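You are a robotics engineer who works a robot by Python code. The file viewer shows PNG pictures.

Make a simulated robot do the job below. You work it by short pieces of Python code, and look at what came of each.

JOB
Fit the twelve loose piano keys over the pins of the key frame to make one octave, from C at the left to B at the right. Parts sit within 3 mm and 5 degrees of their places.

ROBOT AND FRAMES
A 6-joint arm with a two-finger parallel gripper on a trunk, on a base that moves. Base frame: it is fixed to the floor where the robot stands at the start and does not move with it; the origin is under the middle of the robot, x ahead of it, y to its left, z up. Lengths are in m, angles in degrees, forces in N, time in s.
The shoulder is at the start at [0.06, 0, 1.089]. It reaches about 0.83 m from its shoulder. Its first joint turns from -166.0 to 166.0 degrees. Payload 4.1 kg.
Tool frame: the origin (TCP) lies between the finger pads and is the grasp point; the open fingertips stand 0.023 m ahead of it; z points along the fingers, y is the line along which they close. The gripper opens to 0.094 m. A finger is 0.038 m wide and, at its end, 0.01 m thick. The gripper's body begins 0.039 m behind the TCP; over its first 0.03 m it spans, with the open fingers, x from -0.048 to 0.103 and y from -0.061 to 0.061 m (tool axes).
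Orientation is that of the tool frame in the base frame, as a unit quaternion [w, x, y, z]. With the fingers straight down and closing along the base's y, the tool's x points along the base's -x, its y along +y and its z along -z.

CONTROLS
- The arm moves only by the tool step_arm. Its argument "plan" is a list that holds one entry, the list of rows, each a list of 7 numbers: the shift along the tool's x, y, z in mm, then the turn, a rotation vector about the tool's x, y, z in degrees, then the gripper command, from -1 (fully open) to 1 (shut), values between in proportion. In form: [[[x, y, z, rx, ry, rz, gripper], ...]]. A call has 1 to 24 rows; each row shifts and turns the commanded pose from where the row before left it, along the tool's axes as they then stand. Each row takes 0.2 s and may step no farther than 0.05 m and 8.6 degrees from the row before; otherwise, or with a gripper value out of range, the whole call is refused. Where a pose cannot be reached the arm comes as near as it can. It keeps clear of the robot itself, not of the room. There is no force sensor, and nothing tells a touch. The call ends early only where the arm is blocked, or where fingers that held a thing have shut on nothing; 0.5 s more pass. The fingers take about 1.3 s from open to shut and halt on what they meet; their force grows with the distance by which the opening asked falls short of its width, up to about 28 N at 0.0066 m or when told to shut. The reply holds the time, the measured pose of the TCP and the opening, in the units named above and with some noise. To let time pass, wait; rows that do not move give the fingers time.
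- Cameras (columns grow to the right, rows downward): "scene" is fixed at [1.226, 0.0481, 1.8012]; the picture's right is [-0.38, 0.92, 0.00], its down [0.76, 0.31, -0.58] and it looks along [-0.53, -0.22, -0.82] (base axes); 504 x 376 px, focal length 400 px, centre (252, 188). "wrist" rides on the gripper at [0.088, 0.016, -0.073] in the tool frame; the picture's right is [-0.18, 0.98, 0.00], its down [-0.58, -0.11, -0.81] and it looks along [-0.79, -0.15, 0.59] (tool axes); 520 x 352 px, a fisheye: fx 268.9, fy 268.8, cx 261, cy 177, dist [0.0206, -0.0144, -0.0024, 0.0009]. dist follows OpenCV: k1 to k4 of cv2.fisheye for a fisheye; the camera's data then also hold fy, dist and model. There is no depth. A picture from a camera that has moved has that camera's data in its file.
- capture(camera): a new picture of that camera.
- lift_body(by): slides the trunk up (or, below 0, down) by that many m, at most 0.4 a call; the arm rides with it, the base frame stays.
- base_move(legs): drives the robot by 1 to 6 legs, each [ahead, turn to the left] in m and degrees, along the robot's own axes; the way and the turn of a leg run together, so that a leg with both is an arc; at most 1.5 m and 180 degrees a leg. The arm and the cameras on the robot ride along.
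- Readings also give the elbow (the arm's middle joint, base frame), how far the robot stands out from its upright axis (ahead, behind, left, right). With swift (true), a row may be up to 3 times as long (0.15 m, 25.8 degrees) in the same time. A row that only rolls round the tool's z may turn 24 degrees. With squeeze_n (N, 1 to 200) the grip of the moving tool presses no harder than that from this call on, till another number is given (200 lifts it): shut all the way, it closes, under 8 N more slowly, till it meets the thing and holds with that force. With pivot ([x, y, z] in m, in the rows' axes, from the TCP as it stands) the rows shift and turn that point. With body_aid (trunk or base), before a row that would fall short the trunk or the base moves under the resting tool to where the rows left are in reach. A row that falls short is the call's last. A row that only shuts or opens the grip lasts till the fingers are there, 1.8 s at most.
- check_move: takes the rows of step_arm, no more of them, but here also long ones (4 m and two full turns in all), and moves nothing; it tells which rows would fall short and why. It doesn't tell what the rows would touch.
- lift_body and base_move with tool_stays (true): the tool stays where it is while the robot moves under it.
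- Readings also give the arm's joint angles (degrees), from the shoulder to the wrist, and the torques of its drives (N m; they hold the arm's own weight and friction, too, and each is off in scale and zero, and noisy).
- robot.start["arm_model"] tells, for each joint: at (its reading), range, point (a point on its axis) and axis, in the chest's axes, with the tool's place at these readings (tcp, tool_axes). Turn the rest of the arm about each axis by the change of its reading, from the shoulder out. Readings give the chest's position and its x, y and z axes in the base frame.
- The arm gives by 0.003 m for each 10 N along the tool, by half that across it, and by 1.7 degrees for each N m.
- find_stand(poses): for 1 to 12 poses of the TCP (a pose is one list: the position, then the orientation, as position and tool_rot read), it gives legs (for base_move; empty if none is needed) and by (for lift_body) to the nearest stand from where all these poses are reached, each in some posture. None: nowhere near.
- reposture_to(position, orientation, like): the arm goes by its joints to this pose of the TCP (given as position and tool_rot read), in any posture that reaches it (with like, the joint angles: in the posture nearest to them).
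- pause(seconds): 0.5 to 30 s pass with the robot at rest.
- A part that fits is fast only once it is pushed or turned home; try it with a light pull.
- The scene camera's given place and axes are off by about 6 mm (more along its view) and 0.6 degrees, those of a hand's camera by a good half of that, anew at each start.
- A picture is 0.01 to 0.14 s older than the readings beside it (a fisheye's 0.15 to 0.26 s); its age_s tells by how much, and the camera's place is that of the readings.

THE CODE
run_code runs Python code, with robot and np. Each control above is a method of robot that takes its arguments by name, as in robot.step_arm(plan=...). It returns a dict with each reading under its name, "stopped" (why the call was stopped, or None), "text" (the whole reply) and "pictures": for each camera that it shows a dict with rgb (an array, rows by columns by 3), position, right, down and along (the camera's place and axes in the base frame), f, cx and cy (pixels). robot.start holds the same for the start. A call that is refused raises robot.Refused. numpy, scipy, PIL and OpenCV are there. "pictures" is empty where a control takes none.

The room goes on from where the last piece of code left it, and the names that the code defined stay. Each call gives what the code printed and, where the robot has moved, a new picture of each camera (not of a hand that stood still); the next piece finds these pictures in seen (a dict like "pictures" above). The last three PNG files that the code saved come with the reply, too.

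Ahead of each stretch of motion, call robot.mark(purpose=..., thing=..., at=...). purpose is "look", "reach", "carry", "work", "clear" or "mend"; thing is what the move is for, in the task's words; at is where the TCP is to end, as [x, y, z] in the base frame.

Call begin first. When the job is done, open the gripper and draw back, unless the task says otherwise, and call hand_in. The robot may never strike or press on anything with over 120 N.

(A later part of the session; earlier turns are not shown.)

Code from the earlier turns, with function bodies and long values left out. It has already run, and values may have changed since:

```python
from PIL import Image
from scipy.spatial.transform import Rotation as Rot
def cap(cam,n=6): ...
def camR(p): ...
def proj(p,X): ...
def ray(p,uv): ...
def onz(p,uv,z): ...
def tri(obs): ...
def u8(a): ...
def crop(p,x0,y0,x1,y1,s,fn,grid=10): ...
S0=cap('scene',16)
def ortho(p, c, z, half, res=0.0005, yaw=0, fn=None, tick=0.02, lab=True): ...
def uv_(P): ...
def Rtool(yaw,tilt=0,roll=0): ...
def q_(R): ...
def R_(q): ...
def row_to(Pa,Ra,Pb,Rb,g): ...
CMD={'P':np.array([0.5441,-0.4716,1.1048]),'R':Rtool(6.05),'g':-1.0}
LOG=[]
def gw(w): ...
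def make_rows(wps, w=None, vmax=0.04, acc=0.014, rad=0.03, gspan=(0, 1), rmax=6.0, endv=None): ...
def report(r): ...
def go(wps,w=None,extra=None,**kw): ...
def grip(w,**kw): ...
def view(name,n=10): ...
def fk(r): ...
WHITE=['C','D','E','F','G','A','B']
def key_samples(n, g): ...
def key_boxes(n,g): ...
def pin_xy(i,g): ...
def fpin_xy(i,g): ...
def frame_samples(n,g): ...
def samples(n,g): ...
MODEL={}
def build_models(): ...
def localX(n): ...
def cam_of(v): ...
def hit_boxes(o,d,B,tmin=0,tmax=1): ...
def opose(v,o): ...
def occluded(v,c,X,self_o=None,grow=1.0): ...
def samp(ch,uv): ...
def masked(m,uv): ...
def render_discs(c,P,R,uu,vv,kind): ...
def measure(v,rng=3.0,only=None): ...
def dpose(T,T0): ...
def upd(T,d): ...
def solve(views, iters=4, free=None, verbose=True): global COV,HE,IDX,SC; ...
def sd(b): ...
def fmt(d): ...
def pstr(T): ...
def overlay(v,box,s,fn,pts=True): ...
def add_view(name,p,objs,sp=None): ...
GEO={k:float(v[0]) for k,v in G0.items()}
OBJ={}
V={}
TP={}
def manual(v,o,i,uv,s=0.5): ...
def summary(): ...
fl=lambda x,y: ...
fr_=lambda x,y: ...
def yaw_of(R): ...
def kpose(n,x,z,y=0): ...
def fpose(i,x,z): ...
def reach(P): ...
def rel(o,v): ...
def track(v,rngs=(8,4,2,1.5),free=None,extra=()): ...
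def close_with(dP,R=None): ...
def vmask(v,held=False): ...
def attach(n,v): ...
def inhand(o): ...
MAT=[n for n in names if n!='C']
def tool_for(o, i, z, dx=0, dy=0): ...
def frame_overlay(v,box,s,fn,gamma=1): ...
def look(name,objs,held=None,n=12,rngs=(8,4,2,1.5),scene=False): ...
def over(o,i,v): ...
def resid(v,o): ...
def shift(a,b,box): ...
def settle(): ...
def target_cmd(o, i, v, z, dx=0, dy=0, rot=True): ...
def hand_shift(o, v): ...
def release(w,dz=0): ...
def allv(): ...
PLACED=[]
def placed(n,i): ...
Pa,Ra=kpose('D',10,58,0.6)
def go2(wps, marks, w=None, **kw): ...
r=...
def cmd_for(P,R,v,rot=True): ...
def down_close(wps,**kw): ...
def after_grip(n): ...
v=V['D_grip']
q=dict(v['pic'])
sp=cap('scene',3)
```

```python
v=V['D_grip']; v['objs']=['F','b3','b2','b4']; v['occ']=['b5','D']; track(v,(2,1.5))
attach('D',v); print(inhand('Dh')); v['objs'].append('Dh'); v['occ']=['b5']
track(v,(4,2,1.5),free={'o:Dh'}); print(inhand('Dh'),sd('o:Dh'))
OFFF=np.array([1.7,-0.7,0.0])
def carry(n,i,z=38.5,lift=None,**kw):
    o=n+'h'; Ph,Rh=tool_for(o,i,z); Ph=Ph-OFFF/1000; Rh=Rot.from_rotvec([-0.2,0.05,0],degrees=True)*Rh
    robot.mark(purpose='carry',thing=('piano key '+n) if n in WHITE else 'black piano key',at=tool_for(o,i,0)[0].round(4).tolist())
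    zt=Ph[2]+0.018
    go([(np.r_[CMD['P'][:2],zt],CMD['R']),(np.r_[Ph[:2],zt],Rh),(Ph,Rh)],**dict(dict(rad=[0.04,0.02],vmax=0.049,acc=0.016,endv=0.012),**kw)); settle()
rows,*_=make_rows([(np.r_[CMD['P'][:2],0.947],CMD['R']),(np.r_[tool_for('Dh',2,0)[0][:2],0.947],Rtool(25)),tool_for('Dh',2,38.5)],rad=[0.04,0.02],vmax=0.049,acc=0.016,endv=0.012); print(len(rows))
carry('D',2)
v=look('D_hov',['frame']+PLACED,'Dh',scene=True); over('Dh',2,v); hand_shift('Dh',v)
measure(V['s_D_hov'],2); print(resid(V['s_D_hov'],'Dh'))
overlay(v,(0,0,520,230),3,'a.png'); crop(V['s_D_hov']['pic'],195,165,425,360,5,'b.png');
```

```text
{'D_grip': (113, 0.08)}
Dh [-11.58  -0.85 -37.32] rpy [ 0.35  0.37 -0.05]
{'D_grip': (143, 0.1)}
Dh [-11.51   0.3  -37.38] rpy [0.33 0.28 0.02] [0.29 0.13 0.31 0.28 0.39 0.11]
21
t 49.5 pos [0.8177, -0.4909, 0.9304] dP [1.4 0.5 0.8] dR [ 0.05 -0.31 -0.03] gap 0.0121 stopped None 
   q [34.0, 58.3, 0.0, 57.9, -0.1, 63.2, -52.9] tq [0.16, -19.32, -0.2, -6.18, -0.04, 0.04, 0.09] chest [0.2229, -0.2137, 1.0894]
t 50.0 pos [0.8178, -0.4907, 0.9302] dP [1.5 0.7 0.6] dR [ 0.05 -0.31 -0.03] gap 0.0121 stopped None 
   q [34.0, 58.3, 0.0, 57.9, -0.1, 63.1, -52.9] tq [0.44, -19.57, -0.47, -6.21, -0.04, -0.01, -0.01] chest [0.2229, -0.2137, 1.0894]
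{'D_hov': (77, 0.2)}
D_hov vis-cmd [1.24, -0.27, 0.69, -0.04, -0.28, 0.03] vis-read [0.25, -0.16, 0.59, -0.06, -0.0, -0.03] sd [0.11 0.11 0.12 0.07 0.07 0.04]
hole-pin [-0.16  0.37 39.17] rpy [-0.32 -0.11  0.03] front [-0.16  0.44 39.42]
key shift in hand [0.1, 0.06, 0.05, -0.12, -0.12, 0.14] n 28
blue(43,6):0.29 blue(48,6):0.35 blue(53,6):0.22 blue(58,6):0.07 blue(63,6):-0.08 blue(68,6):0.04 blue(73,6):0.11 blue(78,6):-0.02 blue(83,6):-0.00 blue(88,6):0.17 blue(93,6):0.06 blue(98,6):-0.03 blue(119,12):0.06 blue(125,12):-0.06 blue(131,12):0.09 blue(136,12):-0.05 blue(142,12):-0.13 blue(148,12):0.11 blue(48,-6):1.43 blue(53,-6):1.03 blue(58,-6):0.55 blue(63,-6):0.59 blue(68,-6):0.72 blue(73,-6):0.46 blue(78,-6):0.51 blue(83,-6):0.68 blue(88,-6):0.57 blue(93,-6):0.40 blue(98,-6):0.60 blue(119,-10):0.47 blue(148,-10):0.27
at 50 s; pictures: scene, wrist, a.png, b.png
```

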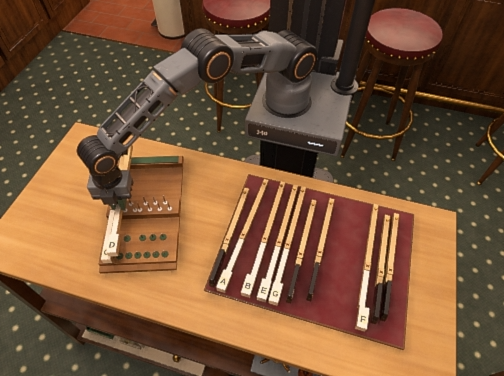

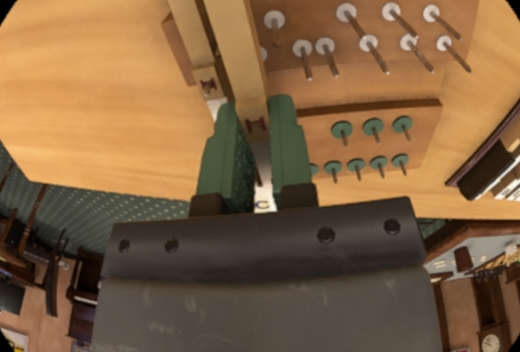

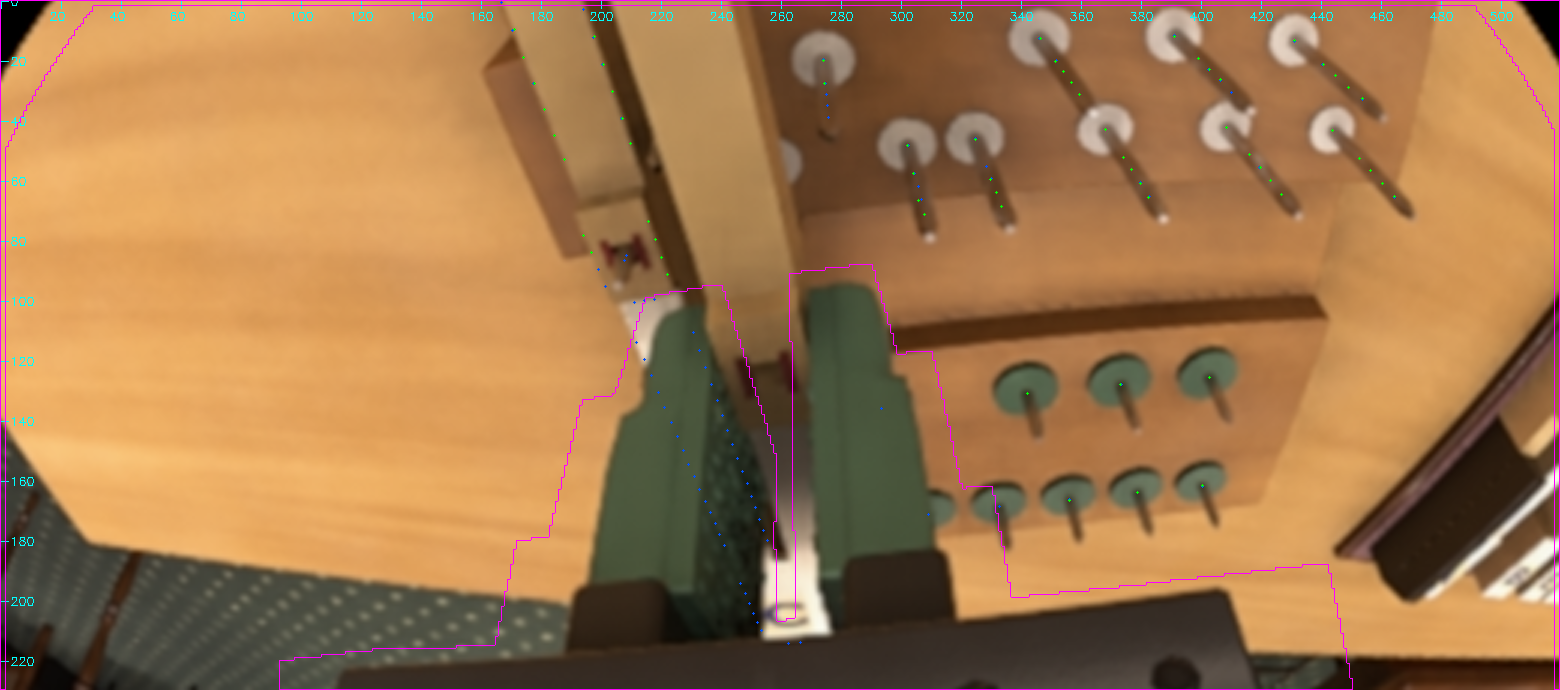

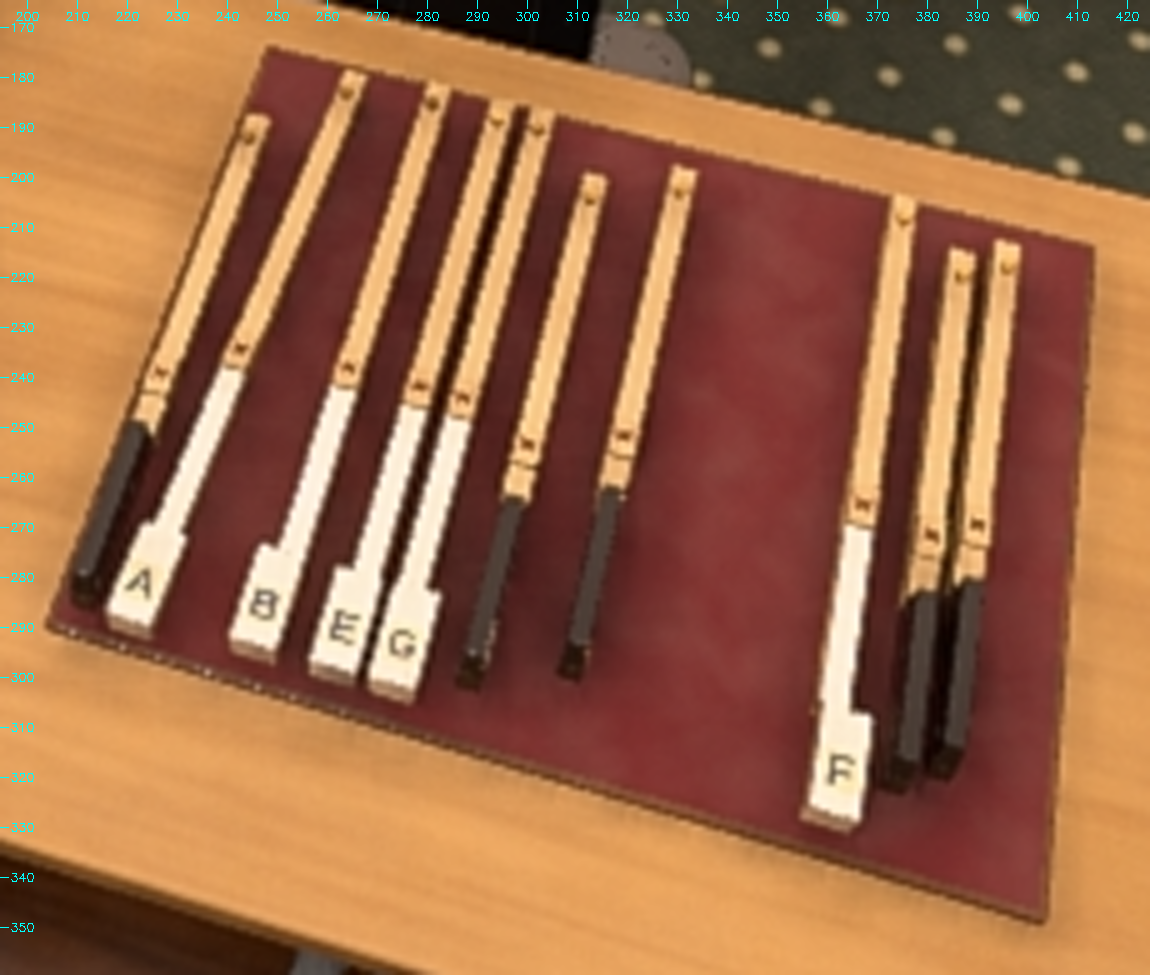

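```python
V['s_D_hov']['aux']=True
def scene_check(name,sp,objs,show=True):
    v=V[name]=dict(name=name,cam='scene',pic=sp,objs=list(objs),aux=True)
    for rng in (2,1.5):
        measure(v,rng); solve([v],3,free={'o:'+o for o in objs},verbose=False)
    for o in objs:
        if OBJ[o].get('placed'): print(o,end=' '); over(o,OBJ[o]['slot'],v)
    return v
OBJ['Cp']['prior']=(OBJ['Cp']['prior'][0],[0.3,0.3,0.2],[0.5,0.3,0.3])
scene_check('sc1',sp,['Cp'])
print('frame shift',shift(S0,sp,(150,150,190,275)))
v=V['D_hov']; track(v,(1.5,),free={'v:D_hov','o:Cp'}); over('Dh',2,v); over('Cp',0,v)
P,R=target_cmd('Dh',2,v,24.5,dy=0.2,rot=False)
go([(P,R)],acc=0.004,vmax=0.004); settle()
v=look('D_in1',['frame'],'Dh',rngs=(4,2,1.5),scene=True); over('Dh',2,v); hand_shift('Dh',v); V['s_D_in1']['aux']=True
measure(V['s_D_in1'],2); print(resid(V['s_D_in1'],'Dh'))
```

```text
Cp hole-pin [-0.05  0.28  0.2 ] rpy [ 0.01 -0.06 -0.26] front [-0.03 -0.32  0.34]
frame shift [0.02, 0.02, 1.0]
{'D_hov': (77, 0.12)}
hole-pin [-0.11  0.43 38.85] rpy [-0.27 -0.16  0.01] front [-0.11  0.46 39.22]
hole-pin [0.08 0.22 0.17] rpy [ 0.01 -0.11 -0.18] front [ 0.09 -0.19  0.43]
t 51.2 pos [0.8178, -0.4917, 0.9144] dP [ 1.3 -0.2 -0.9] dR [ 0.   -0.09 -0.03] gap 0.0121 stopped None 
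   q [34.0, 59.8, 0.0, 57.7, -0.1, 61.8, -52.9] tq [-0.01, -19.52, -0.3, -5.94, -0.07, -0.06, 0.04] chest [0.2229, -0.2137, 1.0894]
t 51.7 pos [0.8178, -0.4917, 0.9144] dP [ 1.3 -0.2 -0.9] dR [ 0.05 -0.31  0.08] gap 0.0121 stopped None 
   q [34.0, 59.8, 0.0, 57.7, 0.0, 61.8, -52.9] tq [0.54, -19.8, -0.6, -6.1, -0.12, -0.11, 0.05] chest [0.2229, -0.2137, 1.0894]
{'D_in1': (59, 0.16)}
D_in1 vis-cmd [1.48, -0.73, -0.41, 0.07, -0.26, -0.0] vis-read [0.13, -0.62, 0.58, -0.04, -0.04, -0.06] sd [0.1  0.1  0.19 0.08 0.07 0.04]
hole-pin [-0.01 -0.3  23.71] rpy [-0.21 -0.14 -0.  ] front [-0.01 -0.31 24.04]
key shift in hand [0.02, 0.08, 0.33, -0.14, -0.56, 0.18] n 29
blue(43,6):-0.03 blue(48,6):0.08 blue(53,6):0.23 blue(58,6):0.19 blue(63,6):0.04 blue(68,6):-0.08 blue(73,6):0.09 blue(78,6):0.14 blue(83,6):-0.02 blue(88,6):-0.05 blue(93,6):0.16 blue(98,6):0.08 blue(119,12):0.19 blue(125,12):0.02 blue(131,12):-0.13 blue(136,12):0.01 blue(142,12):-0.06 blue(148,12):-0.10 blue(43,-6):-0.12 blue(48,-6):0.11 blue(53,-6):0.27 blue(58,-6):0.04 blue(63,-6):0.04 blue(68,-6):0.16 blue(73,-6):-0.01 blue(78,-6):-0.06 blue(83,-6):0.11 blue(88,-6):0.12 blue(93,-6):-0.07 blue(98,-6):0.04 blue(119,-10):0.47 blue(125,-10):0.32 blue(131,-10):-0.53 blue(136,-10):-0.45 blue(142,-10):0.15 blue(148,-10):0.59
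at 52 s; pictures: scene, wrist
```

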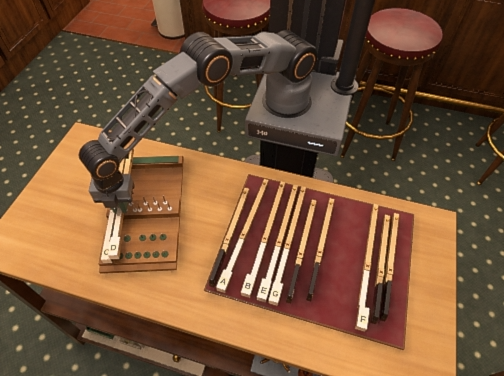

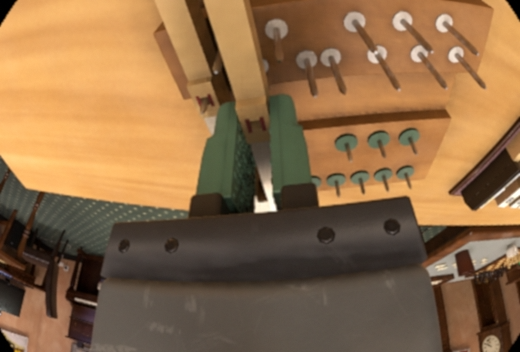

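```python
P,R=target_cmd('Dh',2,v,-0.3,dy=0.1,rot=False)
go([(P,R)],acc=0.003,vmax=0.005); settle()
v=look('D_in2',['frame'],'Dh',rngs=(8,4,2,1.5),scene=True); over('Dh',2,v); hand_shift('Dh',v); V['s_D_in2']['aux']=True; v['aux']=True
a=frame_overlay(v,(140,0,400,215),4,None,0.7); b=crop(V['s_D_in2']['pic'],85,150,185,280,6,None)
def side(*ims):
    h=max(i.shape[0] for i in ims); return Image.fromarray(np.hstack([np.pad(i,((0,h-i.shape[0]),(0,0),(0,0))) for i in ims]))
side(a,b).save('a.png')
```

```text
t 53.4 pos [0.8187, -0.4905, 0.8907] dP [ 2.4  0.7 -0.6] dR [ 0.05 -0.31  0.08] gap 0.0121 stopped None 
   q [33.9, 62.1, 0.0, 57.5, -0.1, 59.7, -52.9] tq [0.27, -19.27, -0.32, -5.26, -0.12, -0.05, 0.03] chest [0.2229, -0.2137, 1.0894]
t 53.9 pos [0.8186, -0.4905, 0.8907] dP [ 2.3  0.7 -0.6] dR [ 0.05 -0.31  0.08] gap 0.0121 stopped None 
   q [33.9, 62.1, 0.0, 57.6, -0.1, 59.6, -52.9] tq [0.33, -19.29, -0.5, -5.39, -0.04, 0.06, 0.0] chest [0.2229, -0.2137, 1.0894]
{'D_in2': (51, 0.18)}
D_in2 vis-cmd [2.07, -0.54, 0.57, -0.01, -0.31, 0.07] vis-read [0.28, -0.9, 1.32, -0.04, -0.05, -0.03] sd [0.09 0.09 0.17 0.08 0.07 0.05]
hole-pin [ 0.61 -0.06  0.68] rpy [-0.3  -0.15  0.07] front [0.61 0.12 1.01]
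key shift in hand [0.24, -0.0, -0.15, -0.06, 0.16, 0.02] n 28
at 54 s; pictures: scene, wrist, a.png
```

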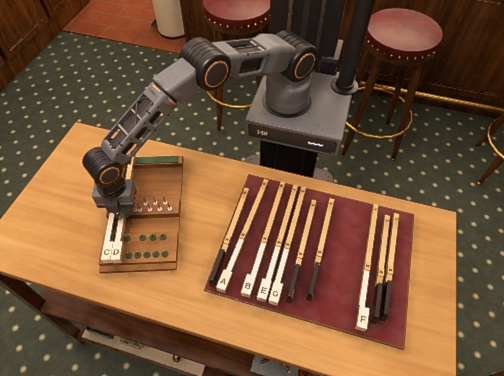

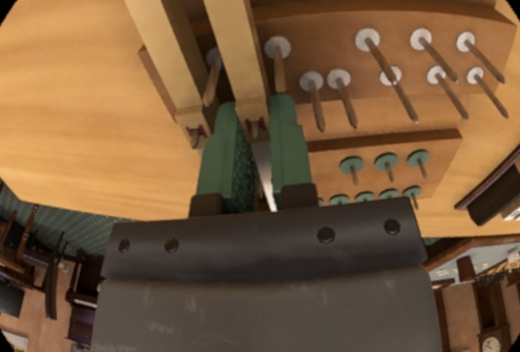

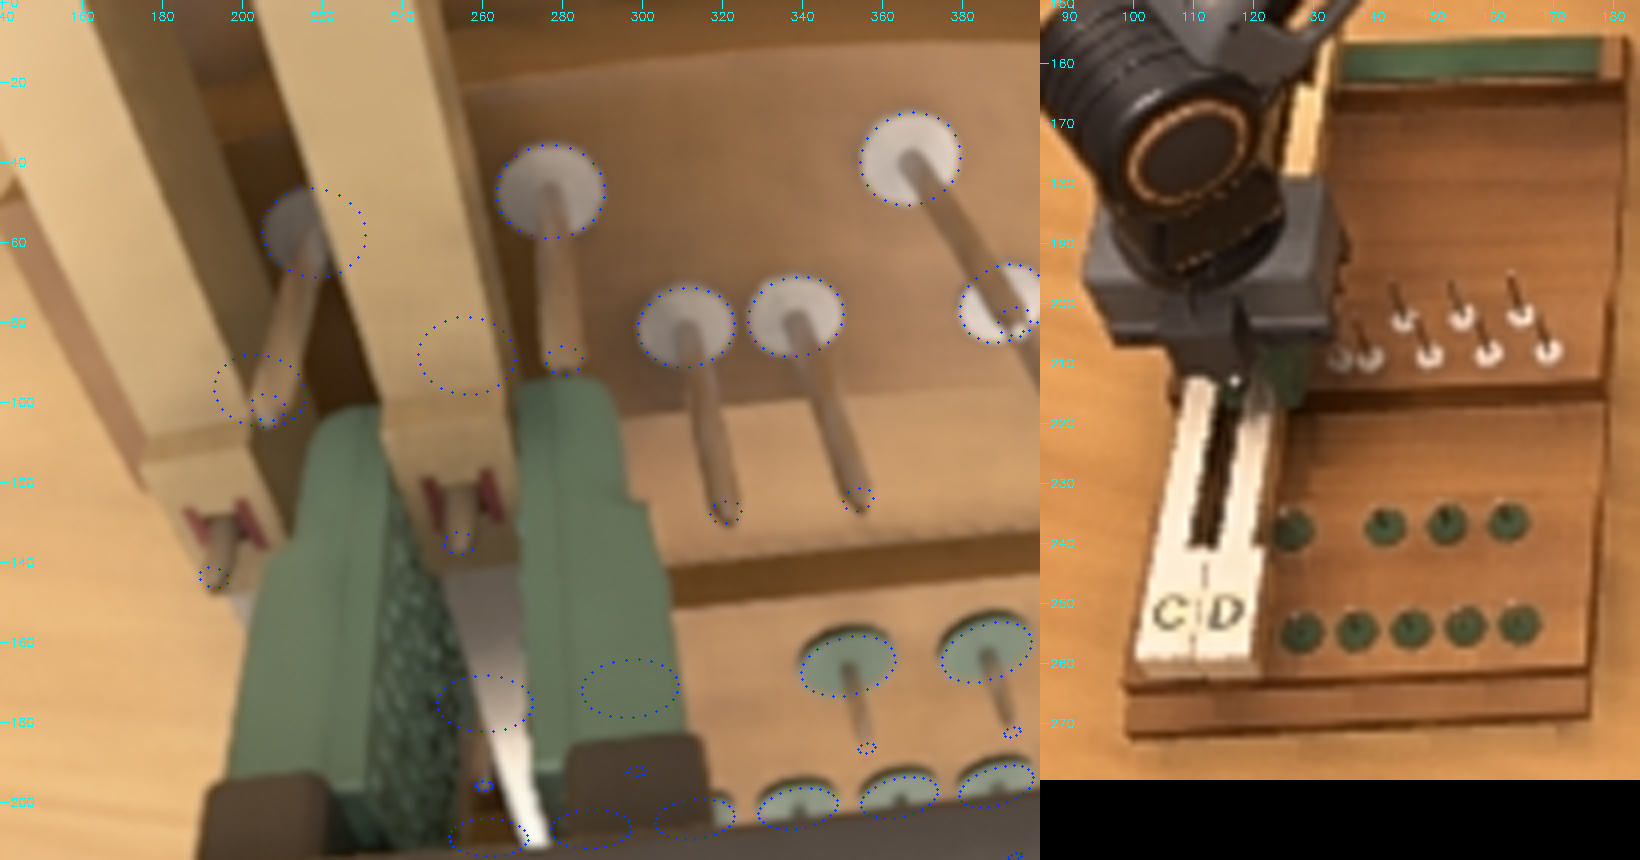

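```python
def leave(n,i,w,dz=0):
    robot.mark(purpose='clear',thing=('piano key '+n) if n in WHITE else 'black piano key',at=(CMD['P']+[0,0,0.04]).round(4).tolist())
    r=release(w,dz); assert r['finger_gap']>w-0.002
    placed(n,i); OBJ[n+'p']['prior']=(OBJ[n+'p']['T'],[0.3,0.3,0.3],[0.5,0.3,0.3])
def reach_key(n,x,z,y,off,zg,zt=0.935):
    Pa,Ra=kpose(n,x,z,y); Pa=Pa-np.array(off)/1000
    robot.mark(purpose='reach',thing=('piano key '+n) if n in WHITE else 'black piano key',at=kpose(n,x,zg)[0].round(4).tolist())
    go([(np.r_[CMD['P'][:2],zt],CMD['R']),(np.r_[Pa[:2],0.92],Ra),(Pa,Ra)],rad=[0.02,0.03],vmax=0.049,acc=0.018,endv=0.01); settle()
    v=look(n+'_above',MAT); print(rel(n,v)); return v
leave('D',2,0.0162)
OBJ['b5old']=dict(OBJ['b5'])
for v_ in V.values():
    if 'b5' in v_['objs']:
        v_['objs']=[('b5old' if o=='b5' else o) for o in v_['objs']]
        if 'b5' in v_.get('obs',{}): v_['obs']['b5old']=v_['obs'].pop('b5')
v=reach_key('E',33,50,-0.9,(0,0,-1),38)
sp=cap('scene',3); sv=scene_check('sc2',sp,PLACED+['b5']); print('b5 moved',fmt(dpose(OBJ['b5']['T'],OBJ['b5old']['T'])))
OBJ['b5']['prior']=(OBJ['b5']['T'],[0.5,0.5,0.1],[0.05,0.05,0.2])
solve(allv(),2); print(rel('E',v)); print(rel('G',v))
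overlay(v,(0,0,520,230),3,'a.png')
```

```text
t 54.7 pos [0.8186, -0.4906, 0.8905] dP [ 2.3  0.6 -0.8] dR [ 0.05 -0.31  0.08] gap 0.0164 stopped None 
   q [33.9, 62.1, 0.0, 57.5, -0.1, 59.6, -52.9] tq [-0.08, -19.33, -0.21, -5.92, 0.0, -0.01, 0.02] chest [0.2229, -0.2138, 1.0894]
t 57.8 pos [0.772, -0.0643, 0.8742] dP [ 2.1 -0.5 -2.3] dR [-0.35  0.1   0.1 ] gap 0.0164 stopped None 
   q [-10.4, 47.4, 0.0, 89.8, -0.4, 42.9, 11.3] tq [0.13, -16.89, -0.32, -4.42, 0.09, -0.12, -0.01] chest [0.2228, -0.2136, 1.0894]
t 58.3 pos [0.7719, -0.0643, 0.8743] dP [ 2.  -0.5 -2.2] dR [-0.35  0.1   0.1 ] gap 0.0164 stopped None 
   q [-10.4, 47.4, 0.0, 89.9, -0.3, 42.9, 11.2] tq [0.26, -16.91, -0.36, -4.83, 0.03, -0.02, 0.01] chest [0.2229, -0.2136, 1.0894]
{'E_above': (281, 0.14)}
E_above vis-cmd [1.28, -0.24, -2.35, -0.17, 0.07, 0.1] vis-read [0.16, -0.42, 0.56, 0.13, -0.03, 0.01] sd [0.04 0.02 0.03 0.02 0.03 0.02]
key in hand(level axes): [-34.18   1.46 -48.69] rpy [ 0.17 -0.08 -0.1 ]
Cp hole-pin [-0.04 -0.24  0.29] rpy [0.3  0.05 0.18] front [-0.06  0.19  0.21]
Dp hole-pin [-0.01 -0.12  0.35] rpy [ 0.12 -0.   -0.03] front [-0.01 -0.19  0.36]
b5 moved [0.36, 0.04, 0.01, -0.0, -0.0, 0.03]
{'C_in1': (76, 0.11), 'C_in2': (57, 0.13), 's_C_in2': (34, 0.13), 'D_above': (198, 0.1), 'D_grip': (143, 0.09), 'D_hov': (77, 0.13), 'D_in1': (59, 0.15), 'E_above': (281, 0.11)}
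key in hand(level axes): [-34.25   1.3  -48.59] rpy [ 0.2  -0.09 -0.08]
key in hand(level axes): [-34.65  25.28 -48.52] rpy [ 0.2  -0.1  -0.09]
at 58 s; pictures: scene, wrist, a.png
```

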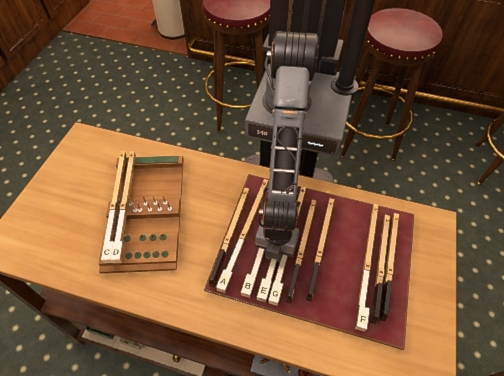

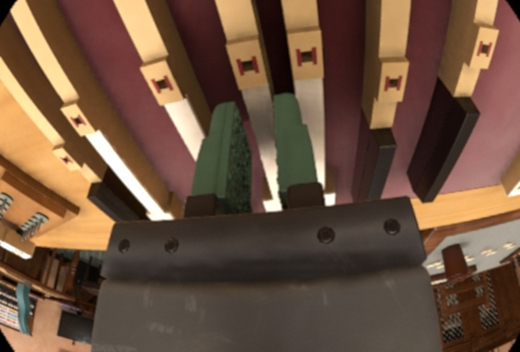

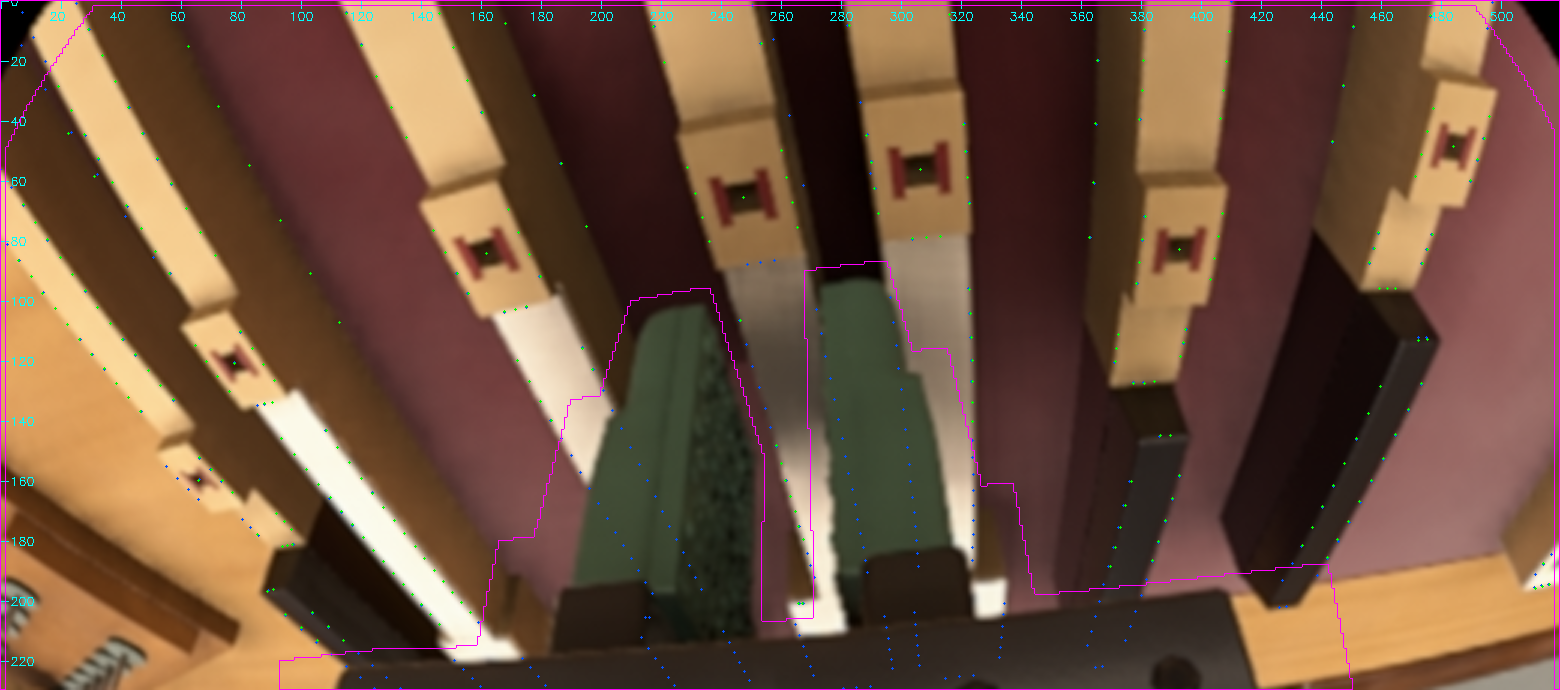

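```python
go([cmd_for(*kpose('E',33.5,38.2,-1.25),v,False)],acc=0.004,vmax=0.004); settle()
v=look('E_pre',MAT,rngs=(6,3,1.5)); print(rel('E',v))
def moved(ns,v):
    for n in ns:
        OBJ['tmp']=dict(n=n,T=OBJ[n]['T'],prior=(OBJ[n]['T'],[2,3,0.5],[5,0.3,2]),skip=('dark',)); vv=dict(v,objs=['tmp'],occ=[k for k in MAT if k!=n],obs={})
        for rng in (6,3,1.5):
            measure(vv,rng); solve([vv],3,free={'o:tmp'},verbose=False)
        print(n,'moved',fmt(dpose(OBJ['tmp']['T'],OBJ[n]['T'])))
moved(['E','G'],v)
```

```text
t 59.4 pos [0.7691, -0.0645, 0.8665] dP [-0.  -0.5  0.3] dR [-0.35  0.1   0.1 ] gap 0.0164 stopped None 
   q [-10.4, 48.3, 0.0, 90.0, -0.3, 41.8, 11.3] tq [0.12, -16.43, -0.23, -4.68, 0.01, -0.09, 0.07] chest [0.2229, -0.2136, 1.0894]
t 59.9 pos [0.7689, -0.0645, 0.8666] dP [-0.2 -0.5  0.4] dR [-0.35  0.1   0.1 ] gap 0.0164 stopped None 
   q [-10.4, 48.3, 0.0, 90.1, -0.3, 41.8, 11.3] tq [0.24, -16.77, -0.44, -4.78, -0.01, -0.02, -0.01] chest [0.2228, -0.2136, 1.0894]
{'E_pre': (256, 0.1)}
E_pre vis-cmd [0.52, -0.33, -1.41, -0.22, 0.09, 0.12] vis-read [0.59, 0.01, -1.29, 0.12, -0.01, 0.01] sd [0.04 0.02 0.03 0.02 0.04 0.02]
key in hand(level axes): [-32.81   1.45 -39.22] rpy [ 0.21 -0.11 -0.09]
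E moved [0.04, 0.07, -0.06, 0.18, -0.0, 0.04]
G moved [-0.11, 0.13, 0.06, 0.43, 0.01, 0.04]
at 60 s; pictures: scene, wrist
```

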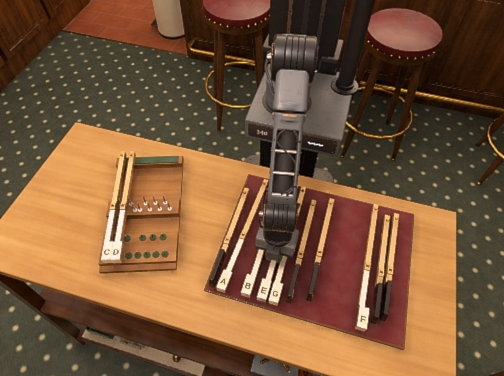

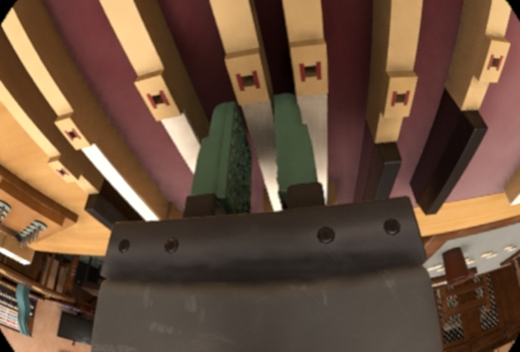

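```python
close_with([0,0.2,-1.8])
v=after_grip('E'); moved(['G'],v)
assert abs(Rtool(0).apply(OBJ['Eh']['T'][0])[2])<39.5 and LOG[-1]['r']['finger_gap']>0.010
OFFF=np.array([1.5,-0.6,0.3])
carry('E',4)
def hover_look(n,i,tag='hov',rngs=(8,4,2,1.5),sc=True):
    o=n+'h'; v=look(n+'_'+tag,['frame']+PLACED,o,scene=sc,rngs=rngs)
    track(v,(1.5,),free={'v:'+v['tn']}|{'o:'+k for k in PLACED})
    d,a=over(o,i,v); v['hs']=hand_shift(o,v); v['d']=d; v['a']=a
    if sc:
        sv=V['s_'+v['name']]; sv['aux']=True; measure(sv,2); L=sv['obs'][o]
        if len(L):
            Xl=localX(n)[L[:,0].astype(int)]; P,R=opose(sv,o); e=((proj(cam_of(sv),P+R.apply(Xl))-L[:,1:3])*L[:,3:5]).sum(1)+GEO['ebs']; k=(MODEL[n]['O'][L[:,0].astype(int),1]>0)&(Xl[:,0]>60)
            if k.any(): print('scene: front is %.2f mm to +y of the model'%(-np.median(e[k])*2.8))
    return v
v=hover_look('E',4); overlay(v,(0,0,520,230),3,'a.png')
```

```text
t 60.8 pos [0.7702, -0.0628, 0.8629] dP [ 1.1  1.  -1.5] dR [-0.35  0.1   0.1 ] gap 0.0117 stopped None 
   q [-10.4, 48.7, 0.0, 89.8, -0.4, 41.7, 11.3] tq [0.12, -17.54, -0.38, -4.77, -0.03, -0.09, 0.0] chest [0.2229, -0.2135, 1.0894]
t 61.3 pos [0.7703, -0.0628, 0.863] dP [ 1.2  1.  -1.4] dR [-0.35  0.1   0.1 ] gap 0.0117 stopped None 
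   q [-10.4, 48.7, 0.0, 89.8, -0.4, 41.7, 11.3] tq [0.36, -17.06, -0.49, -4.68, 0.03, -0.04, 0.01] chest [0.2229, -0.2136, 1.0894]
{'E_grip': (238, 0.12)}
vis-cmd [1.16, -0.18, -1.57, -0.22, 0.08, 0.1] sd [0.04 0.03 0.03 0.02 0.04 0.02]
before Eh [-33.49   1.15 -37.25] rpy [ 0.21 -0.09 -0.07]
{'E_grip': (269, 0.12)}
after  Eh [-33.68   0.1  -37.39] rpy [ 0.28 -0.13 -0.08] 31 [0.26 0.14 0.32 0.27 0.4  0.12]
G moved [-0.09, 0.25, 0.17, 0.79, -0.01, 0.05]
t 64.6 pos [0.8257, -0.4561, 0.9286] dP [ 0.5  1.  -0.7] dR [-0.08 -0.07 -0.05] gap 0.0117 stopped None 
   q [30.6, 57.0, 0.0, 60.5, -0.5, 62.2, -49.4] tq [-0.18, -19.9, -0.35, -5.93, -0.12, -0.11, 0.07] chest [0.2229, -0.2137, 1.0894]
t 65.1 pos [0.8259, -0.4558, 0.9289] dP [ 0.7  1.3 -0.4] dR [-0.06 -0.18 -0.05] gap 0.0117 stopped None 
   q [30.5, 57.0, 0.0, 60.5, -0.5, 62.2, -49.3] tq [0.16, -19.31, -0.32, -5.79, -0.05, -0.02, 0.04] chest [0.2229, -0.2137, 1.0894]
{'E_hov': (78, 0.35)}
E_hov vis-cmd [1.43, -0.22, -0.96, 0.26, -0.24, -0.08] vis-read [-0.06, -0.73, -0.6, 0.27, -0.09, -0.05] sd [0.11 0.14 0.09 0.07 0.07 0.05]
{'E_hov': (78, 0.12)}
hole-pin [ 0.27  0.48 37.7 ] rpy [-0.23 -0.1  -0.04] front [ 0.27  0.38 37.94]
key shift in hand [-0.16, 0.01, 0.03, 0.0, 0.29, 0.06] n 26
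scene: front is -0.43 mm to +y of the model
at 65 s; pictures: scene, wrist, a.png
```

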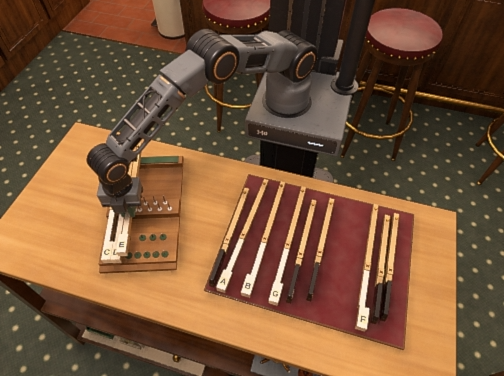

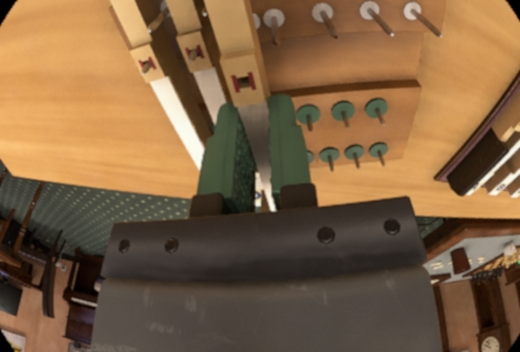

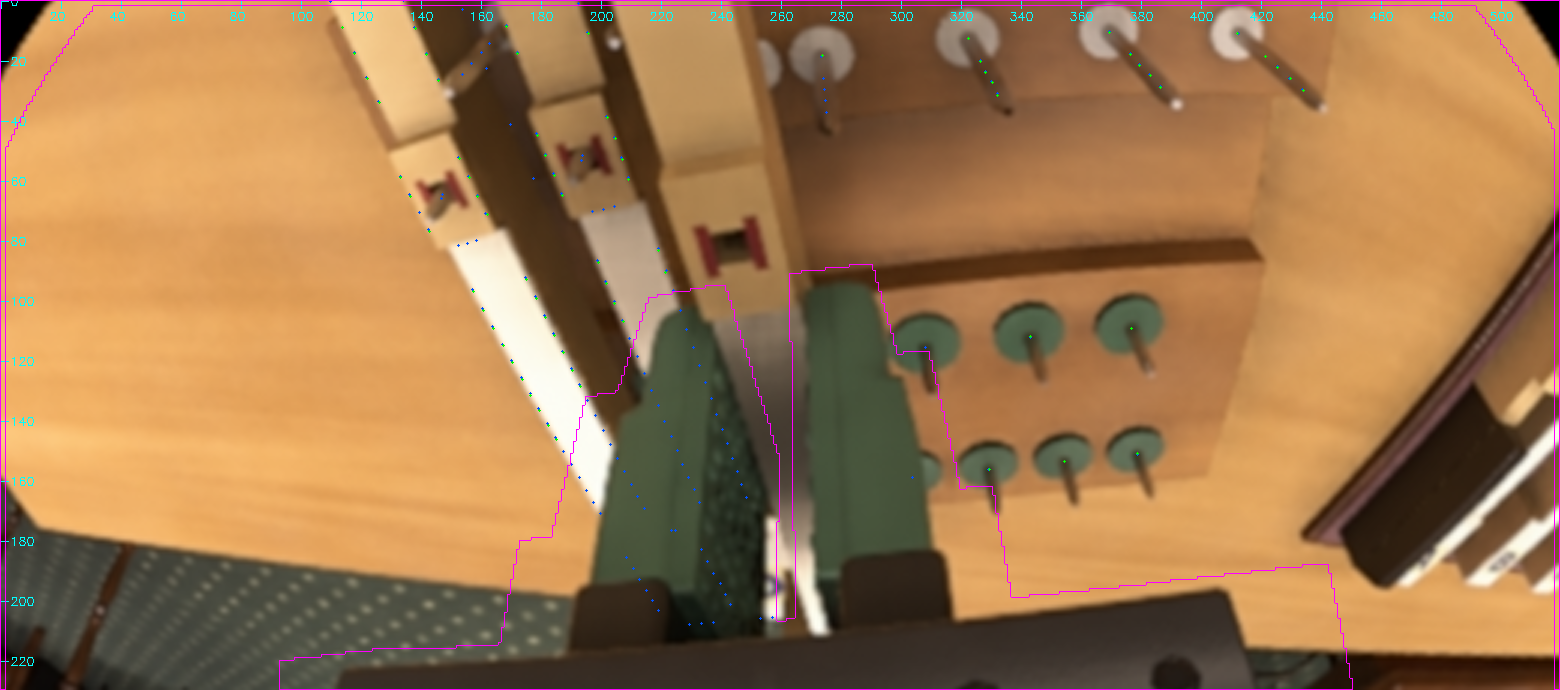

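```python
def lower(n,i,v,z=-0.3,dx=0,dy=0,dyaw=0):
    o=n+'h'; z0=v['d'][2]; wps=[]
    for zz in ([34.5] if z0>36 else [])+[z]:
        P,R=target_cmd(o,i,v,zz,dx=dx,dy=dy,rot=False)
        if dyaw:
            Q=Rot.from_euler('z',dyaw,degrees=True); h=v['T'][1].apply(OBJ[o]['T'][0])/1000; P=P+h-Q.apply(h); R=Q*R
        wps.append((P,R))
    go(wps,acc=0.0025,vmax=0.006,rad=0.001); settle()
def seat_look(n,i,tag='seat'):
    v=hover_look(n,i,tag); v['aux']=True
    side(frame_overlay(v,(120,0,400,215),3,None,0.7),crop(V['s_'+v['name']]['pic'],85,150,185,280,5,None)).save('a.png'); return v
lower('E',4,v,dx=0,dy=0.3); v=seat_look('E',4)
```

```text
t 67.1 pos [0.8257, -0.4569, 0.8911] dP [ 0.7  0.4 -0.2] dR [-0.06 -0.18 -0.05] gap 0.0117 stopped None 
   q [30.6, 60.7, 0.0, 60.4, -0.5, 58.7, -49.4] tq [0.33, -19.27, -0.27, -5.95, -0.18, -0.01, 0.04] chest [0.2229, -0.2136, 1.0894]
t 67.6 pos [0.8258, -0.4569, 0.8911] dP [ 0.8  0.4 -0.2] dR [-0.08 -0.07 -0.05] gap 0.0117 stopped None 
   q [30.6, 60.7, 0.0, 60.3, -0.5, 58.7, -49.4] tq [0.4, -19.68, -0.43, -5.62, -0.12, -0.13, 0.05] chest [0.2229, -0.2137, 1.0894]
{'E_seat': (88, 0.12)}
E_seat vis-cmd [1.42, -0.67, -0.11, 0.09, -0.19, -0.04] vis-read [0.01, -1.19, -0.06, 0.11, -0.08, -0.03] sd [0.05 0.09 0.06 0.05 0.06 0.04]
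{'E_seat': (88, 0.1)}
hole-pin [-0.35 -0.33  0.09] rpy [-0.17 -0.08 -0.03] front [-0.35 -0.4   0.28]
key shift in hand [-0.13, -0.05, -0.11, 0.04, 0.43, 0.01] n 30
scene: front is -0.05 mm to +y of the model
at 68 s; pictures: scene, wrist, a.png
```

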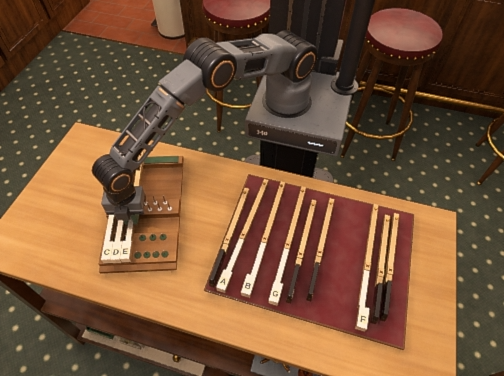

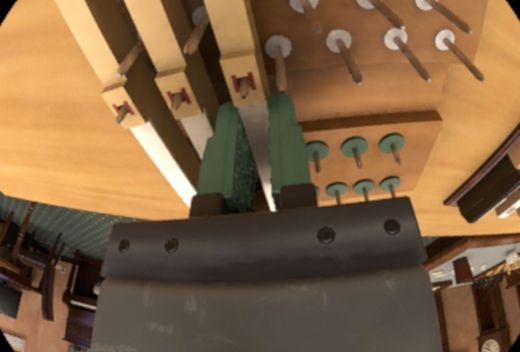

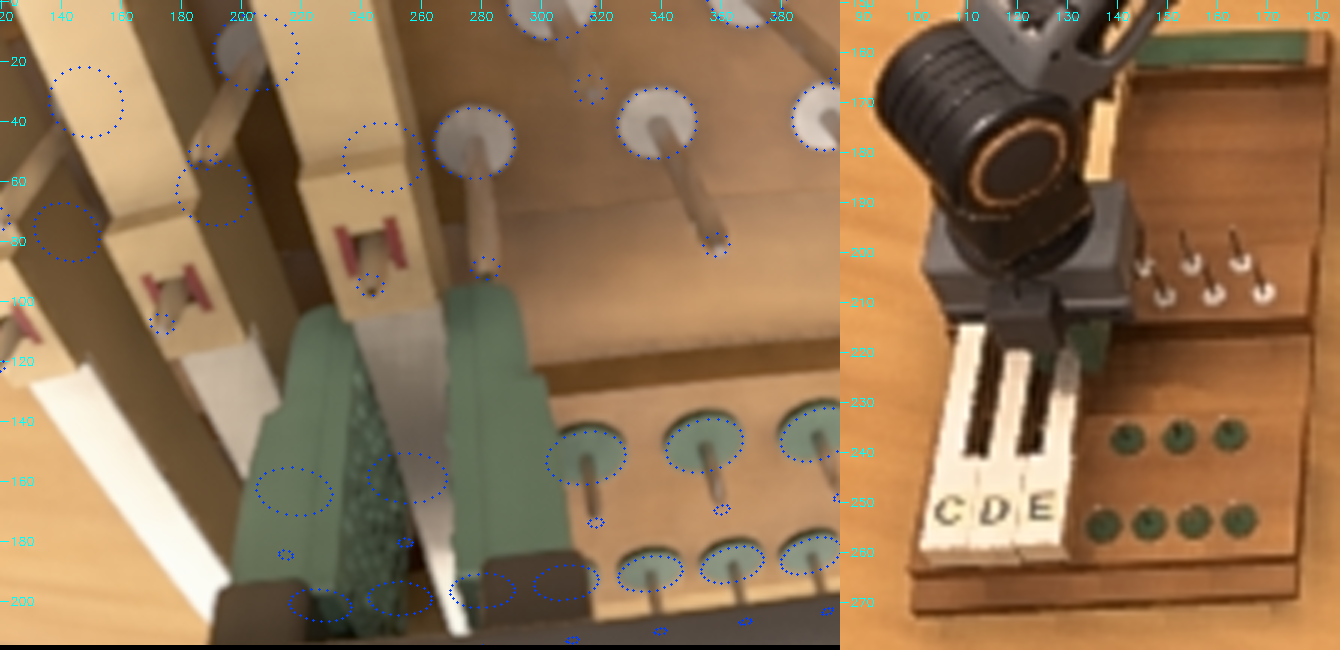

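```python
leave('E',4,0.0185)
v=reach_key('F',33.5,42,0,(0,0,-1.8),40.2)
sp=cap('scene',3); scene_check('sc3',sp,PLACED);
solve(allv(),2); print(rel('F',v))
```

```text
t 68.4 pos [0.8258, -0.457, 0.891] dP [ 0.8  0.3 -0.3] dR [-0.06 -0.18 -0.05] gap 0.0188 stopped None 
   q [30.6, 60.7, 0.0, 60.3, -0.5, 58.7, -49.4] tq [0.3, -19.21, -0.36, -5.56, -0.06, -0.05, 0.0] chest [0.2229, -0.2137, 1.0894]
t 72.6 pos [0.7492, 0.1702, 0.8681] dP [ 1.9 -0.7 -1.3] dR [-0.35  0.21  0.07] gap 0.0188 stopped None 
   q [-33.1, 64.1, 0.0, 58.0, -0.1, 58.3, 33.6] tq [0.35, -19.39, -0.43, -5.38, 0.1, -0.1, 0.03] chest [0.2228, -0.2136, 1.0894]
t 73.1 pos [0.7492, 0.1701, 0.8681] dP [ 1.9 -0.8 -1.3] dR [-0.35  0.21  0.07] gap 0.0188 stopped None 
   q [-33.1, 64.0, 0.0, 58.1, -0.1, 58.2, 33.6] tq [0.12, -19.68, -0.29, -5.51, 0.04, -0.04, 0.02] chest [0.2228, -0.2135, 1.0894]
{'F_above': (197, 0.15)}
F_above vis-cmd [0.34, 0.12, -1.46, -0.14, 0.19, 0.22] vis-read [-0.93, 0.0, -0.48, 0.19, 0.01, 0.02] sd [0.06 0.03 0.06 0.03 0.05 0.03]
key in hand(level axes): [-33.71   0.13 -42.46] rpy [ 0.12 -0.2  -0.22]
Cp hole-pin [-0.04 -0.22  0.23] rpy [0.4  0.03 0.18] front [-0.06  0.21  0.2 ]
Dp hole-pin [-0.   -0.13  0.33] rpy [ 0.22  0.   -0.07] front [-0.   -0.3   0.32]
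Ep hole-pin [-0.1  -0.32  0.47] rpy [0.21 0.06 0.01] front [-0.1  -0.29  0.32]
{'D_grip': (143, 0.08), 'D_hov': (77, 0.17), 'D_in1': (59, 0.15), 'E_above': (281, 0.1), 'E_pre': (256, 0.08), 'E_grip': (269, 0.1), 'E_hov': (78, 0.18), 'F_above': (197, 0.13)}
key in hand(level axes): [-33.68   0.27 -42.41] rpy [ 0.2  -0.24 -0.21]
at 73 s; pictures: scene, wrist
```

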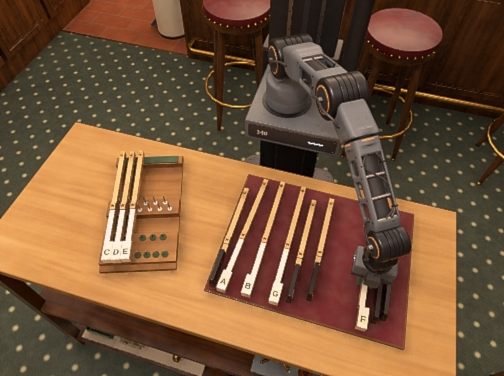

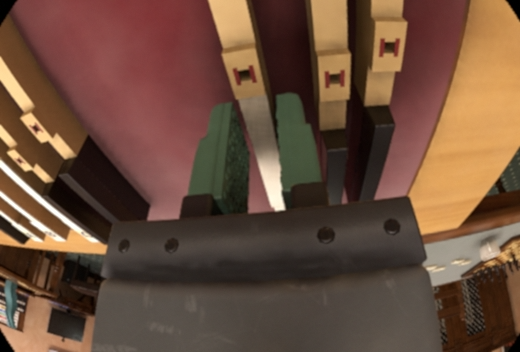

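```python
close_with([0,0,-2.8])
v=after_grip('F')
assert abs(Rtool(0).apply(OBJ['Fh']['T'][0])[2])<40.8 and LOG[-1]['r']['finger_gap']>0.010
OFFF=np.array([1.4,-0.5,0.0])
carry('F',5,acc=0.014)
v=hover_look('F',5); overlay(v,(0,0,520,230),3,'a.png')
```

```text
t 73.9 pos [0.7481, 0.1717, 0.8657] dP [ 0.8  0.8 -0.9] dR [-0.35  0.21  0.07] gap 0.0117 stopped None 
   q [-33.1, 64.3, 0.0, 58.0, -0.1, 58.1, 33.6] tq [0.25, -19.47, -0.39, -5.81, 0.1, 0.02, -0.08] chest [0.2229, -0.2135, 1.0894]
t 74.4 pos [0.7481, 0.1717, 0.8657] dP [ 0.8  0.8 -0.9] dR [-0.35  0.21  0.3 ] gap 0.0117 stopped None 
   q [-33.1, 64.3, 0.0, 57.9, -0.1, 58.1, 33.6] tq [0.13, -19.16, -0.51, -5.83, 0.12, 0.07, -0.03] chest [0.2229, -0.2135, 1.0894]
{'F_grip': (169, 0.18)}
vis-cmd [0.7, 0.39, -1.07, -0.26, 0.24, 0.18] sd [0.07 0.05 0.09 0.04 0.05 0.03]
before Fh [-33.73   0.13 -40.22] rpy [ 0.23 -0.26 -0.2 ]
{'F_grip': (197, 0.16)}
after  Fh [-33.7    0.12 -40.32] rpy [ 0.26 -0.22 -0.04] 28 [0.26 0.14 0.36 0.27 0.45 0.13]
t 78.4 pos [0.8216, -0.4448, 0.9328] dP [ 1.9 -0.1  0.5] dR [-0.29 -0.21  0.12] gap 0.0116 stopped None 
   q [29.6, 54.7, 0.0, 64.0, -0.8, 60.9, -48.2] tq [-0.28, -19.1, -0.29, -6.05, -0.12, 0.04, 0.0] chest [0.223, -0.2138, 1.0894]
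t 78.9 pos [0.8216, -0.4445, 0.933] dP [1.9 0.2 0.7] dR [-0.29 -0.21  0.12] gap 0.0116 stopped None 
   q [29.6, 54.7, 0.0, 64.0, -0.8, 60.9, -48.2] tq [0.2, -19.3, -0.51, -6.11, -0.03, 0.03, -0.01] chest [0.2229, -0.2137, 1.0894]
{'F_hov': (92, 0.12)}
F_hov vis-cmd [3.04, -1.28, 0.24, -0.12, -0.31, -0.05] vis-read [0.66, -1.35, 0.2, 0.18, -0.11, -0.06] sd [0.1  0.13 0.08 0.07 0.07 0.05]
{'F_hov': (92, 0.08)}
hole-pin [ 1.27 -1.58 39.  ] rpy [-0.52 -0.03 -0.03] front [ 1.27 -1.64 39.01]
key shift in hand [0.01, 0.1, 0.46, 0.0, -0.4, 0.14] n 27
scene: front is -0.34 mm to +y of the model
at 79 s; pictures: scene, wrist, a.png
```

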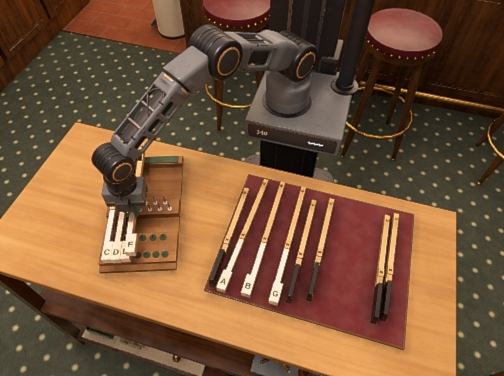

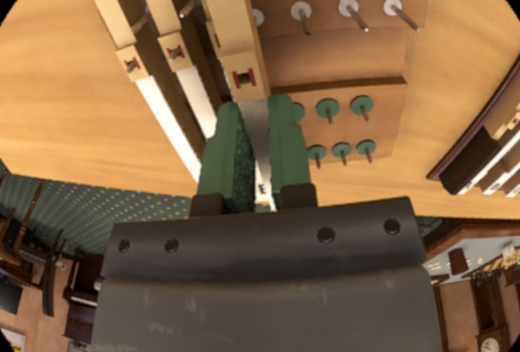

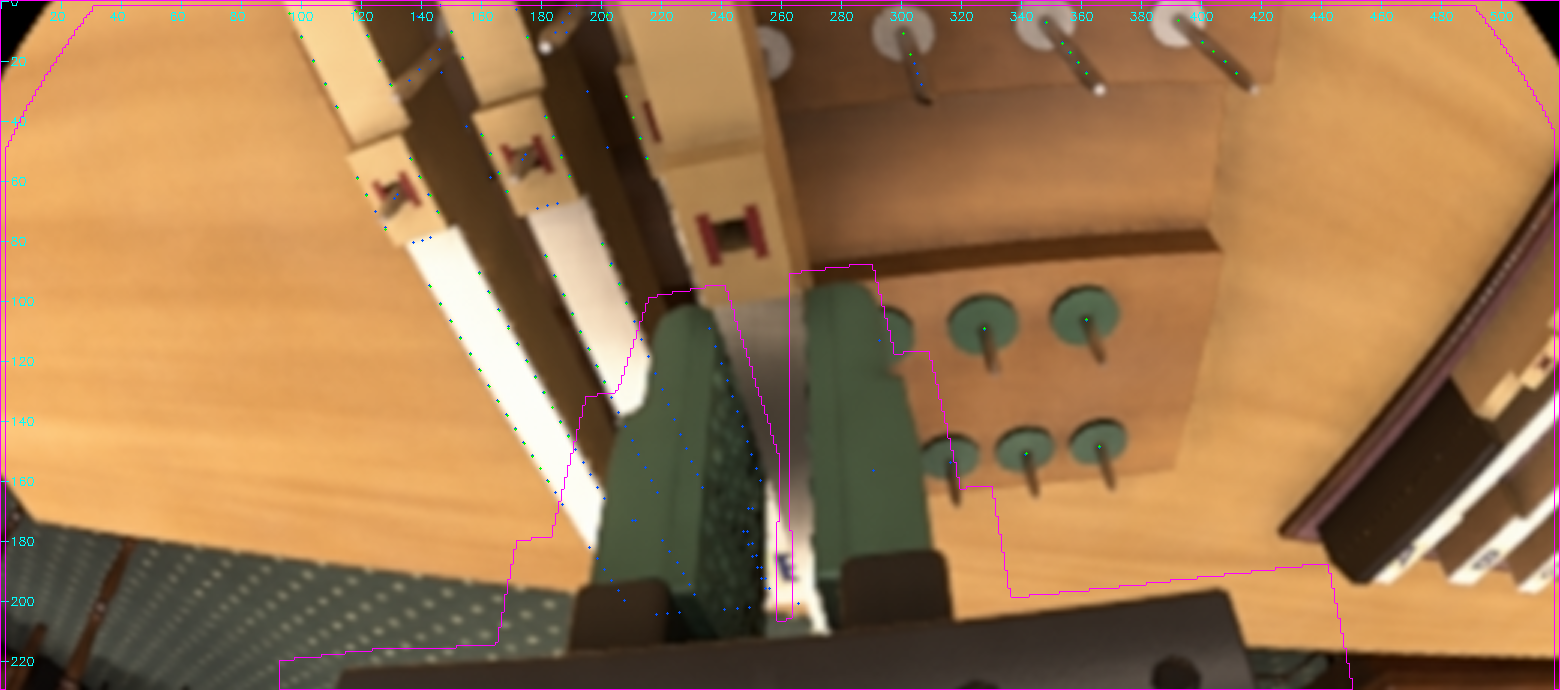

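```python
P,R=target_cmd('Fh',5,v,35.3,dy=0.25,rot=False)
go([(P,R)],acc=0.004); settle()
v=hover_look('F',5,'hov2',rngs=(4,2,1.5))
```

```text
t 79.6 pos [0.8208, -0.4443, 0.9298] dP [ 3.  -0.7  1.2] dR [-0.2  -0.07  0.  ] gap 0.0116 stopped None 
   q [29.6, 54.4, 0.0, 65.2, -0.8, 60.0, -48.2] tq [-0.08, -19.24, -0.28, -5.55, -0.11, -0.11, 0.02] chest [0.2229, -0.2137, 1.0894]
t 80.1 pos [0.8208, -0.4443, 0.9299] dP [ 3.  -0.7  1.3] dR [-0.29 -0.21  0.  ] gap 0.0116 stopped None 
   q [29.6, 54.4, 0.0, 65.1, -0.8, 60.1, -48.2] tq [0.29, -19.23, -0.54, -6.05, -0.08, -0.02, 0.0] chest [0.2229, -0.2137, 1.0894]
{'F_hov2': (97, 0.1)}
F_hov2 vis-cmd [2.51, -1.13, 1.04, -0.24, -0.29, -0.01] vis-read [-0.4, -0.53, -0.24, -0.02, -0.11, -0.04] sd [0.1  0.12 0.08 0.06 0.07 0.05]
{'F_hov2': (97, 0.1)}
hole-pin [-0.51  0.41 35.81] rpy [-0.47 -0.03 -0.  ] front [-0.51  0.4  35.82]
key shift in hand [0.17, 0.08, 0.25, -0.02, -0.46, 0.16] n 27
scene: front is -0.35 mm to +y of the model
at 80 s; pictures: scene, wrist
```

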